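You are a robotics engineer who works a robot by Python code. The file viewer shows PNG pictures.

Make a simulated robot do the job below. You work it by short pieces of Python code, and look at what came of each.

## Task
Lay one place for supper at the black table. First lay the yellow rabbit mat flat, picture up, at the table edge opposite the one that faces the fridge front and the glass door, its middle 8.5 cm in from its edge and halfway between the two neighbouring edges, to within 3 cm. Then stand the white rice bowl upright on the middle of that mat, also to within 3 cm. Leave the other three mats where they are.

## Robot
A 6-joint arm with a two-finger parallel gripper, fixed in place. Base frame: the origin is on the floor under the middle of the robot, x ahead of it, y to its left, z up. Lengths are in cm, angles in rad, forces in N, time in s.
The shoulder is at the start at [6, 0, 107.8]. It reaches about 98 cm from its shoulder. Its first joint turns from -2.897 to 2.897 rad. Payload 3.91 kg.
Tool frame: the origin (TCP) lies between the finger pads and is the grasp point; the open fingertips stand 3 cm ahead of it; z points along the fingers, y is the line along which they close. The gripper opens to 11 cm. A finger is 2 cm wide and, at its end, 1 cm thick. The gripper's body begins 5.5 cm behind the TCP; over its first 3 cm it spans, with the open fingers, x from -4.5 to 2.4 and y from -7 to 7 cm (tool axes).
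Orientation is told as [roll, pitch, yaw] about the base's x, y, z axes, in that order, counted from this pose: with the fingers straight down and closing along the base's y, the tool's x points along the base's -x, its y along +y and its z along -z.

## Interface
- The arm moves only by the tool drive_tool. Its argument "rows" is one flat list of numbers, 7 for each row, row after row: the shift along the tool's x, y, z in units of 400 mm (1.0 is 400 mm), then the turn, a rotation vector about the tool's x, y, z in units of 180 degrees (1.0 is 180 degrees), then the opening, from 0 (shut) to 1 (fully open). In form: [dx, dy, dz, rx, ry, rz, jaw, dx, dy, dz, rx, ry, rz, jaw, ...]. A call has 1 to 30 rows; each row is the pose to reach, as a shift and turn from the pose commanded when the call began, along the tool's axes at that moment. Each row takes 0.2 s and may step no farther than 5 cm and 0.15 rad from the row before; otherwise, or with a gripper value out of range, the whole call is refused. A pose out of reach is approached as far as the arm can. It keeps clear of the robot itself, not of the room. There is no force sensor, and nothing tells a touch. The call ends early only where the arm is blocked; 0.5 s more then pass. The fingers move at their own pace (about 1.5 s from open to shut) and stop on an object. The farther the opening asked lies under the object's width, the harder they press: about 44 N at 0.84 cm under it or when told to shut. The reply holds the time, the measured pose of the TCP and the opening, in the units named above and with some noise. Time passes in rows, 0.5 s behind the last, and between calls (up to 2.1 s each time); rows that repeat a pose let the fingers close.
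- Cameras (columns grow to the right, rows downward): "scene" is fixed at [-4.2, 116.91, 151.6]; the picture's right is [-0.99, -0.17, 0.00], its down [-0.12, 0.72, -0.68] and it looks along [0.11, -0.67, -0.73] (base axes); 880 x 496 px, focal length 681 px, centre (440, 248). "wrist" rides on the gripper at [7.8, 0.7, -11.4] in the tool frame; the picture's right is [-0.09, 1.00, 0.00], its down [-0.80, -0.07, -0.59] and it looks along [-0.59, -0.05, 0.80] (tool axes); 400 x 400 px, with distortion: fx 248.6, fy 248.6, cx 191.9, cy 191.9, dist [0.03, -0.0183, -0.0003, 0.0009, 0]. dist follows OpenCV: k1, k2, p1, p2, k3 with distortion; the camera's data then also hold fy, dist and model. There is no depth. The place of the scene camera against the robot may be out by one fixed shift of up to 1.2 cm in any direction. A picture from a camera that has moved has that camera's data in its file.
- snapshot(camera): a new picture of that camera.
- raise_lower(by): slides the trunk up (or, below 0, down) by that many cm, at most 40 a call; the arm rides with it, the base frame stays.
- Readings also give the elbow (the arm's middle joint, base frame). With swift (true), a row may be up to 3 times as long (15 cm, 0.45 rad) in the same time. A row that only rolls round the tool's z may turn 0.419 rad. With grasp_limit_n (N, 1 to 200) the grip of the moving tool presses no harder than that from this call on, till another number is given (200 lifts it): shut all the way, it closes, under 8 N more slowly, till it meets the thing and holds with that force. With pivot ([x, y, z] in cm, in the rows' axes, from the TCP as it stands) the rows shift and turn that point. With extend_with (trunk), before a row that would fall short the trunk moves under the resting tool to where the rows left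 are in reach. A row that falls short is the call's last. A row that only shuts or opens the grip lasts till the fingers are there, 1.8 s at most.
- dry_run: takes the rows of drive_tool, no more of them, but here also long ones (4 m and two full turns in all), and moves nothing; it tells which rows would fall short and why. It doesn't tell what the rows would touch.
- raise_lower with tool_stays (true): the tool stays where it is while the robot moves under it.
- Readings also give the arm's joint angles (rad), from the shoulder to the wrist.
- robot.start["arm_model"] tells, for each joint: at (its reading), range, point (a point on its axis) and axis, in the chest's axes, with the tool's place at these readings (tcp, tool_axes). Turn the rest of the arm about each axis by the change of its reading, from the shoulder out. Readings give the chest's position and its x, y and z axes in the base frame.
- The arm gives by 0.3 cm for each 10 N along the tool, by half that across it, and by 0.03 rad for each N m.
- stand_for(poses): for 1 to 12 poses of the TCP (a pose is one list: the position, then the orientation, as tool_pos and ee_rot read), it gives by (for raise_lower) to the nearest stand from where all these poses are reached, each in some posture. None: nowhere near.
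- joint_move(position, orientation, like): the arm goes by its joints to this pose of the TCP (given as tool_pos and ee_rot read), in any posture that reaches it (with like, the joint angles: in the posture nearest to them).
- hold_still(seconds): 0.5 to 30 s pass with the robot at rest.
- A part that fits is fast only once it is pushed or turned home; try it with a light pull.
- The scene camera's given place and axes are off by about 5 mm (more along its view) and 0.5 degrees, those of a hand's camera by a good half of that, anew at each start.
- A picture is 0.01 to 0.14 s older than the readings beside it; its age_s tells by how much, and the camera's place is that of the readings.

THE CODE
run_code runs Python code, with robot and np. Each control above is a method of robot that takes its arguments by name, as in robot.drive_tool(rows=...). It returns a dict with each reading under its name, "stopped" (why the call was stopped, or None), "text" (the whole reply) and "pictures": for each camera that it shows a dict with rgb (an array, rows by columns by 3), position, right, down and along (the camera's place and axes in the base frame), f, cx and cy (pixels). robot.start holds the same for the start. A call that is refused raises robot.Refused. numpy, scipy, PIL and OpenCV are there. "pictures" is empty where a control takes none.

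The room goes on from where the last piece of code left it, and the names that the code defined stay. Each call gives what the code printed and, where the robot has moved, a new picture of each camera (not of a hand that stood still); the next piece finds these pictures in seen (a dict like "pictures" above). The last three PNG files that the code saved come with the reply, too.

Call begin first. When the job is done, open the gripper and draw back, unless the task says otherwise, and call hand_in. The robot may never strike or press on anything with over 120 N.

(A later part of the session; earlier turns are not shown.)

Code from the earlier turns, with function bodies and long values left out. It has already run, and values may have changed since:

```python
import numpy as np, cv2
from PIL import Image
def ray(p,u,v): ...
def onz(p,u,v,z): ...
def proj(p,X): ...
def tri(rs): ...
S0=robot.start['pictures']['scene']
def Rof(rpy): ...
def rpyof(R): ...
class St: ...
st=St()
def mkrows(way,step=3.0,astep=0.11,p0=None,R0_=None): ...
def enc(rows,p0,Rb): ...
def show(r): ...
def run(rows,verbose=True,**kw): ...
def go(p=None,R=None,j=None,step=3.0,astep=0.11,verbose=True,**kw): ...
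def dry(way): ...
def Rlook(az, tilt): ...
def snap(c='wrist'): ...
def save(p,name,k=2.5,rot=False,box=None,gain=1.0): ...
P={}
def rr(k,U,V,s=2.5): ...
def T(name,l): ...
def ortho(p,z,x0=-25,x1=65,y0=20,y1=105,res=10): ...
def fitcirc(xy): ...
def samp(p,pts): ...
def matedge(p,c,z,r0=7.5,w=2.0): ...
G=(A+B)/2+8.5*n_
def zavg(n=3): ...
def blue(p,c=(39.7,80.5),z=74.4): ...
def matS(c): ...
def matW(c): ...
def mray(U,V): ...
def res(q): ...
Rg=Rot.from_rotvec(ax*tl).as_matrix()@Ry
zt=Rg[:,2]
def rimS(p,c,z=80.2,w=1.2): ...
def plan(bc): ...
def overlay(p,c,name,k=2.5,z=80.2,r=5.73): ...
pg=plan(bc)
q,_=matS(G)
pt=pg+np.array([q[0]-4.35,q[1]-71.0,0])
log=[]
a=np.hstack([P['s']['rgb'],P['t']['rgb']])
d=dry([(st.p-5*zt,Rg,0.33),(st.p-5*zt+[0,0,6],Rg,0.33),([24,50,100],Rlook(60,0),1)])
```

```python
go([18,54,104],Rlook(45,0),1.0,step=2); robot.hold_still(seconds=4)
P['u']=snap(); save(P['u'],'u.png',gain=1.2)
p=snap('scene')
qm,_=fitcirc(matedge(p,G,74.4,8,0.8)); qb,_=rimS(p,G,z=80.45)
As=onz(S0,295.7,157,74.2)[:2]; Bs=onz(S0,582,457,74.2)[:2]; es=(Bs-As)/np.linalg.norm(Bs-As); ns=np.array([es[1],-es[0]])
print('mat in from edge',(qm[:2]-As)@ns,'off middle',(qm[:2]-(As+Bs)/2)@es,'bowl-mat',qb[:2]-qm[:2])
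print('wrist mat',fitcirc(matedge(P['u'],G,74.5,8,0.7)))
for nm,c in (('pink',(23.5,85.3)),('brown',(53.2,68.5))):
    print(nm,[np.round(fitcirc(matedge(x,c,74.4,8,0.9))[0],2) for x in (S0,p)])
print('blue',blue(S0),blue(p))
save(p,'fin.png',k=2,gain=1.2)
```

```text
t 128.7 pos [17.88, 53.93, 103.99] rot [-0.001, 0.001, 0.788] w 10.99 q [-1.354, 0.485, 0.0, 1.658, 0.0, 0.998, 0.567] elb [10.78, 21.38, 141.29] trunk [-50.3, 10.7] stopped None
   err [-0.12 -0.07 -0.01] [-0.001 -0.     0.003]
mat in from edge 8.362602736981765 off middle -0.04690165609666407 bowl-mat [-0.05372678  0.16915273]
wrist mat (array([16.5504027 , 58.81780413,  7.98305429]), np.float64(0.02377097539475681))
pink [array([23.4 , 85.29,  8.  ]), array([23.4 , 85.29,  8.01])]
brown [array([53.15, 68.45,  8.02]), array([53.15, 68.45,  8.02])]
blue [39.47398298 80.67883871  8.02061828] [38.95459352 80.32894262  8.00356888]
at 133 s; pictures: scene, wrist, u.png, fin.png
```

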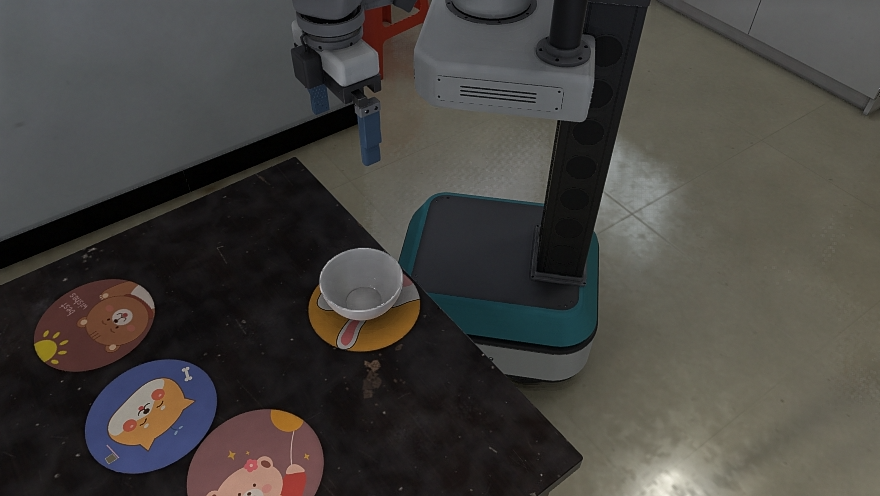

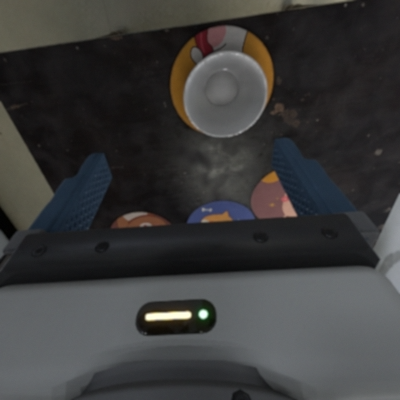

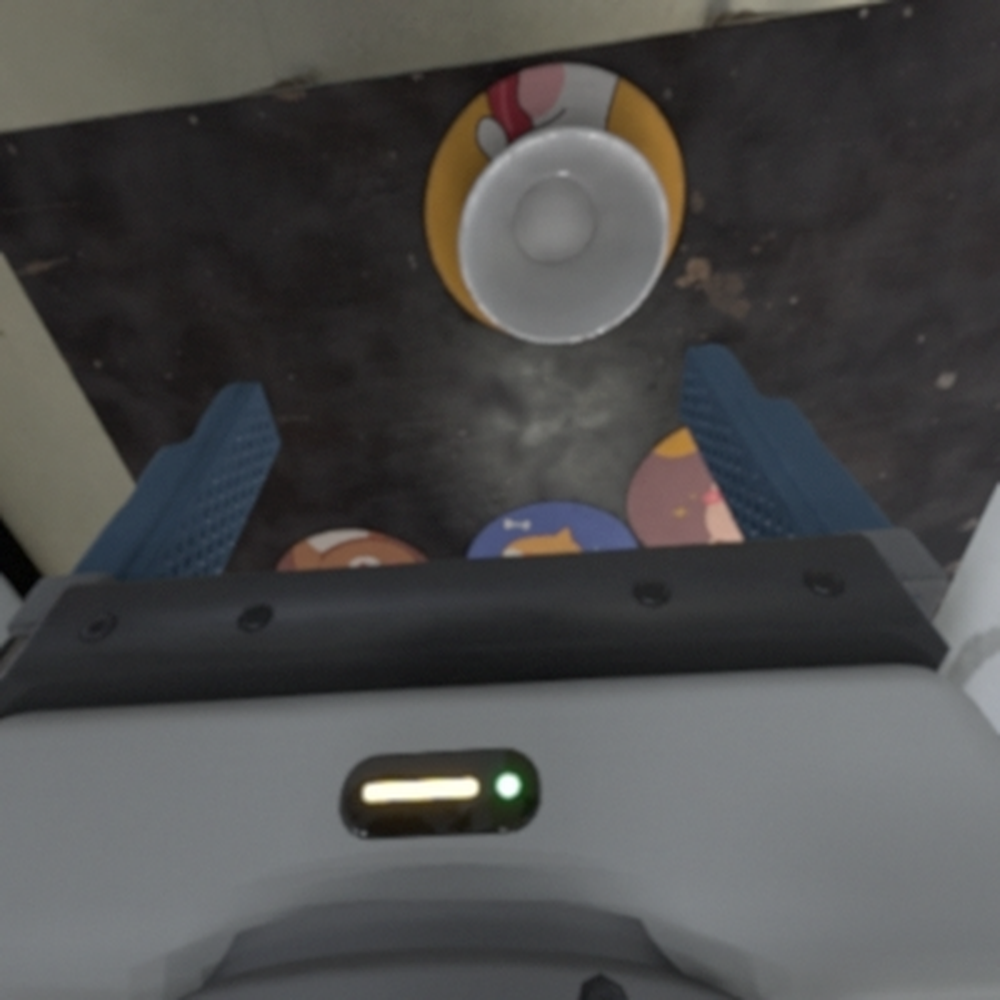

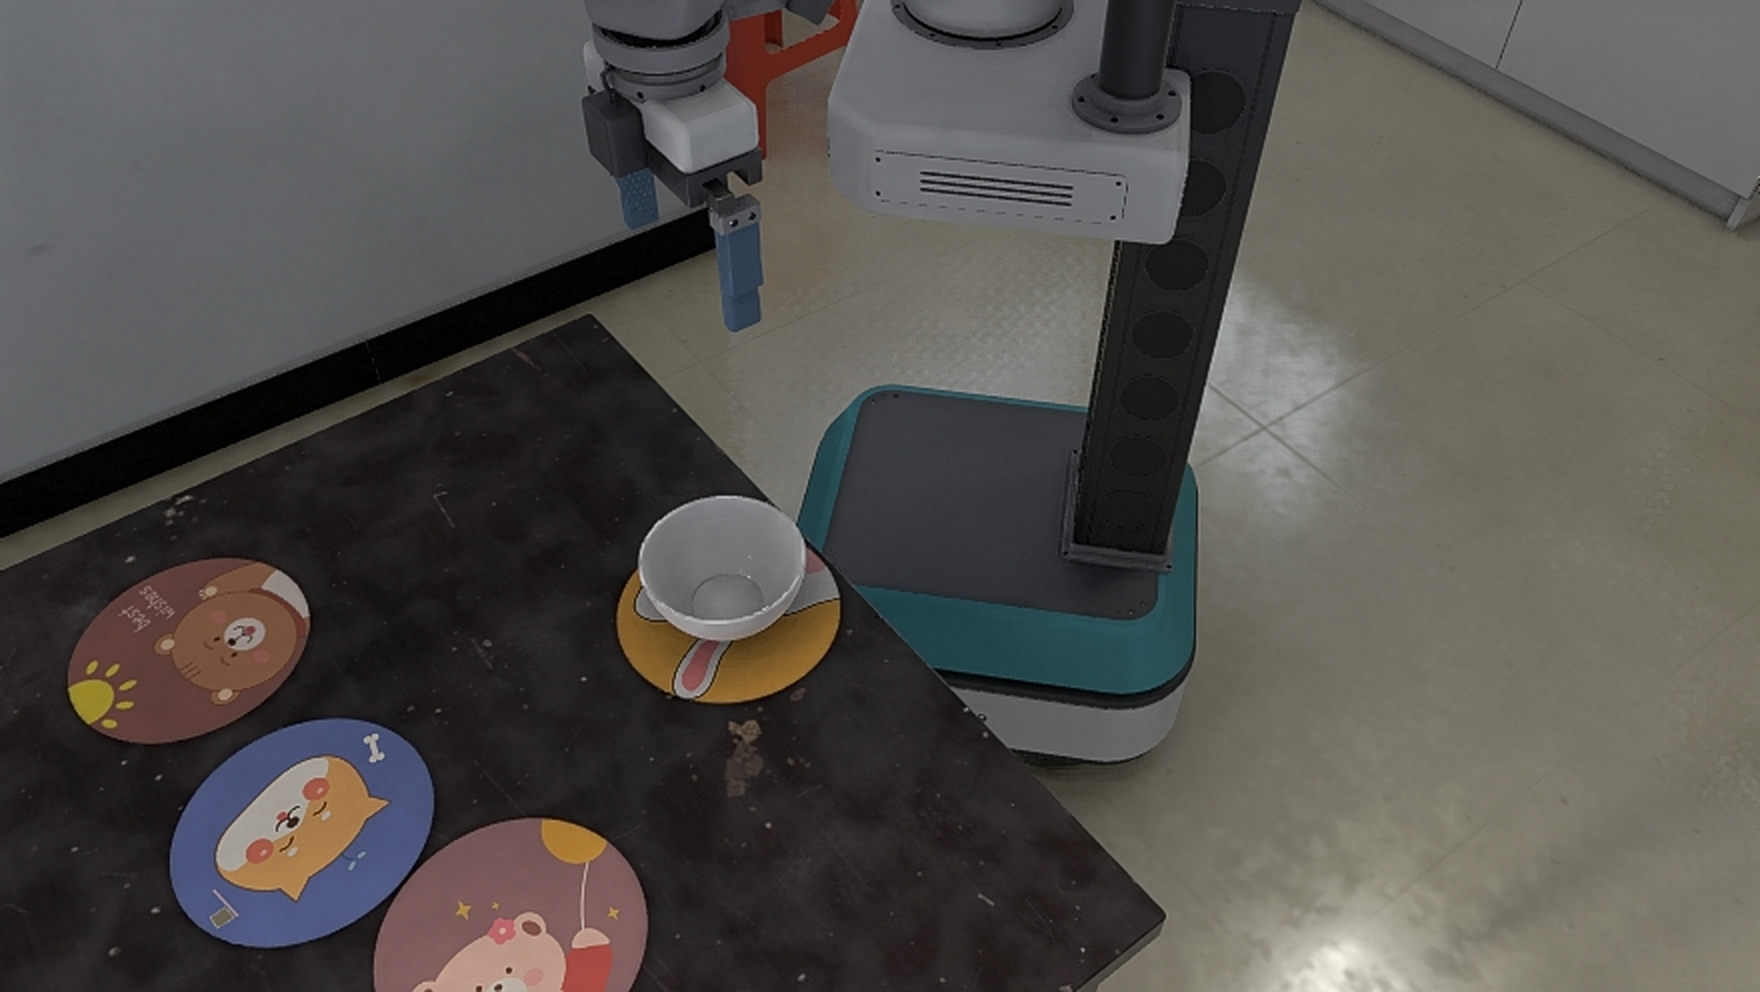

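Request:
hand_in()

```text
Handed in.
```

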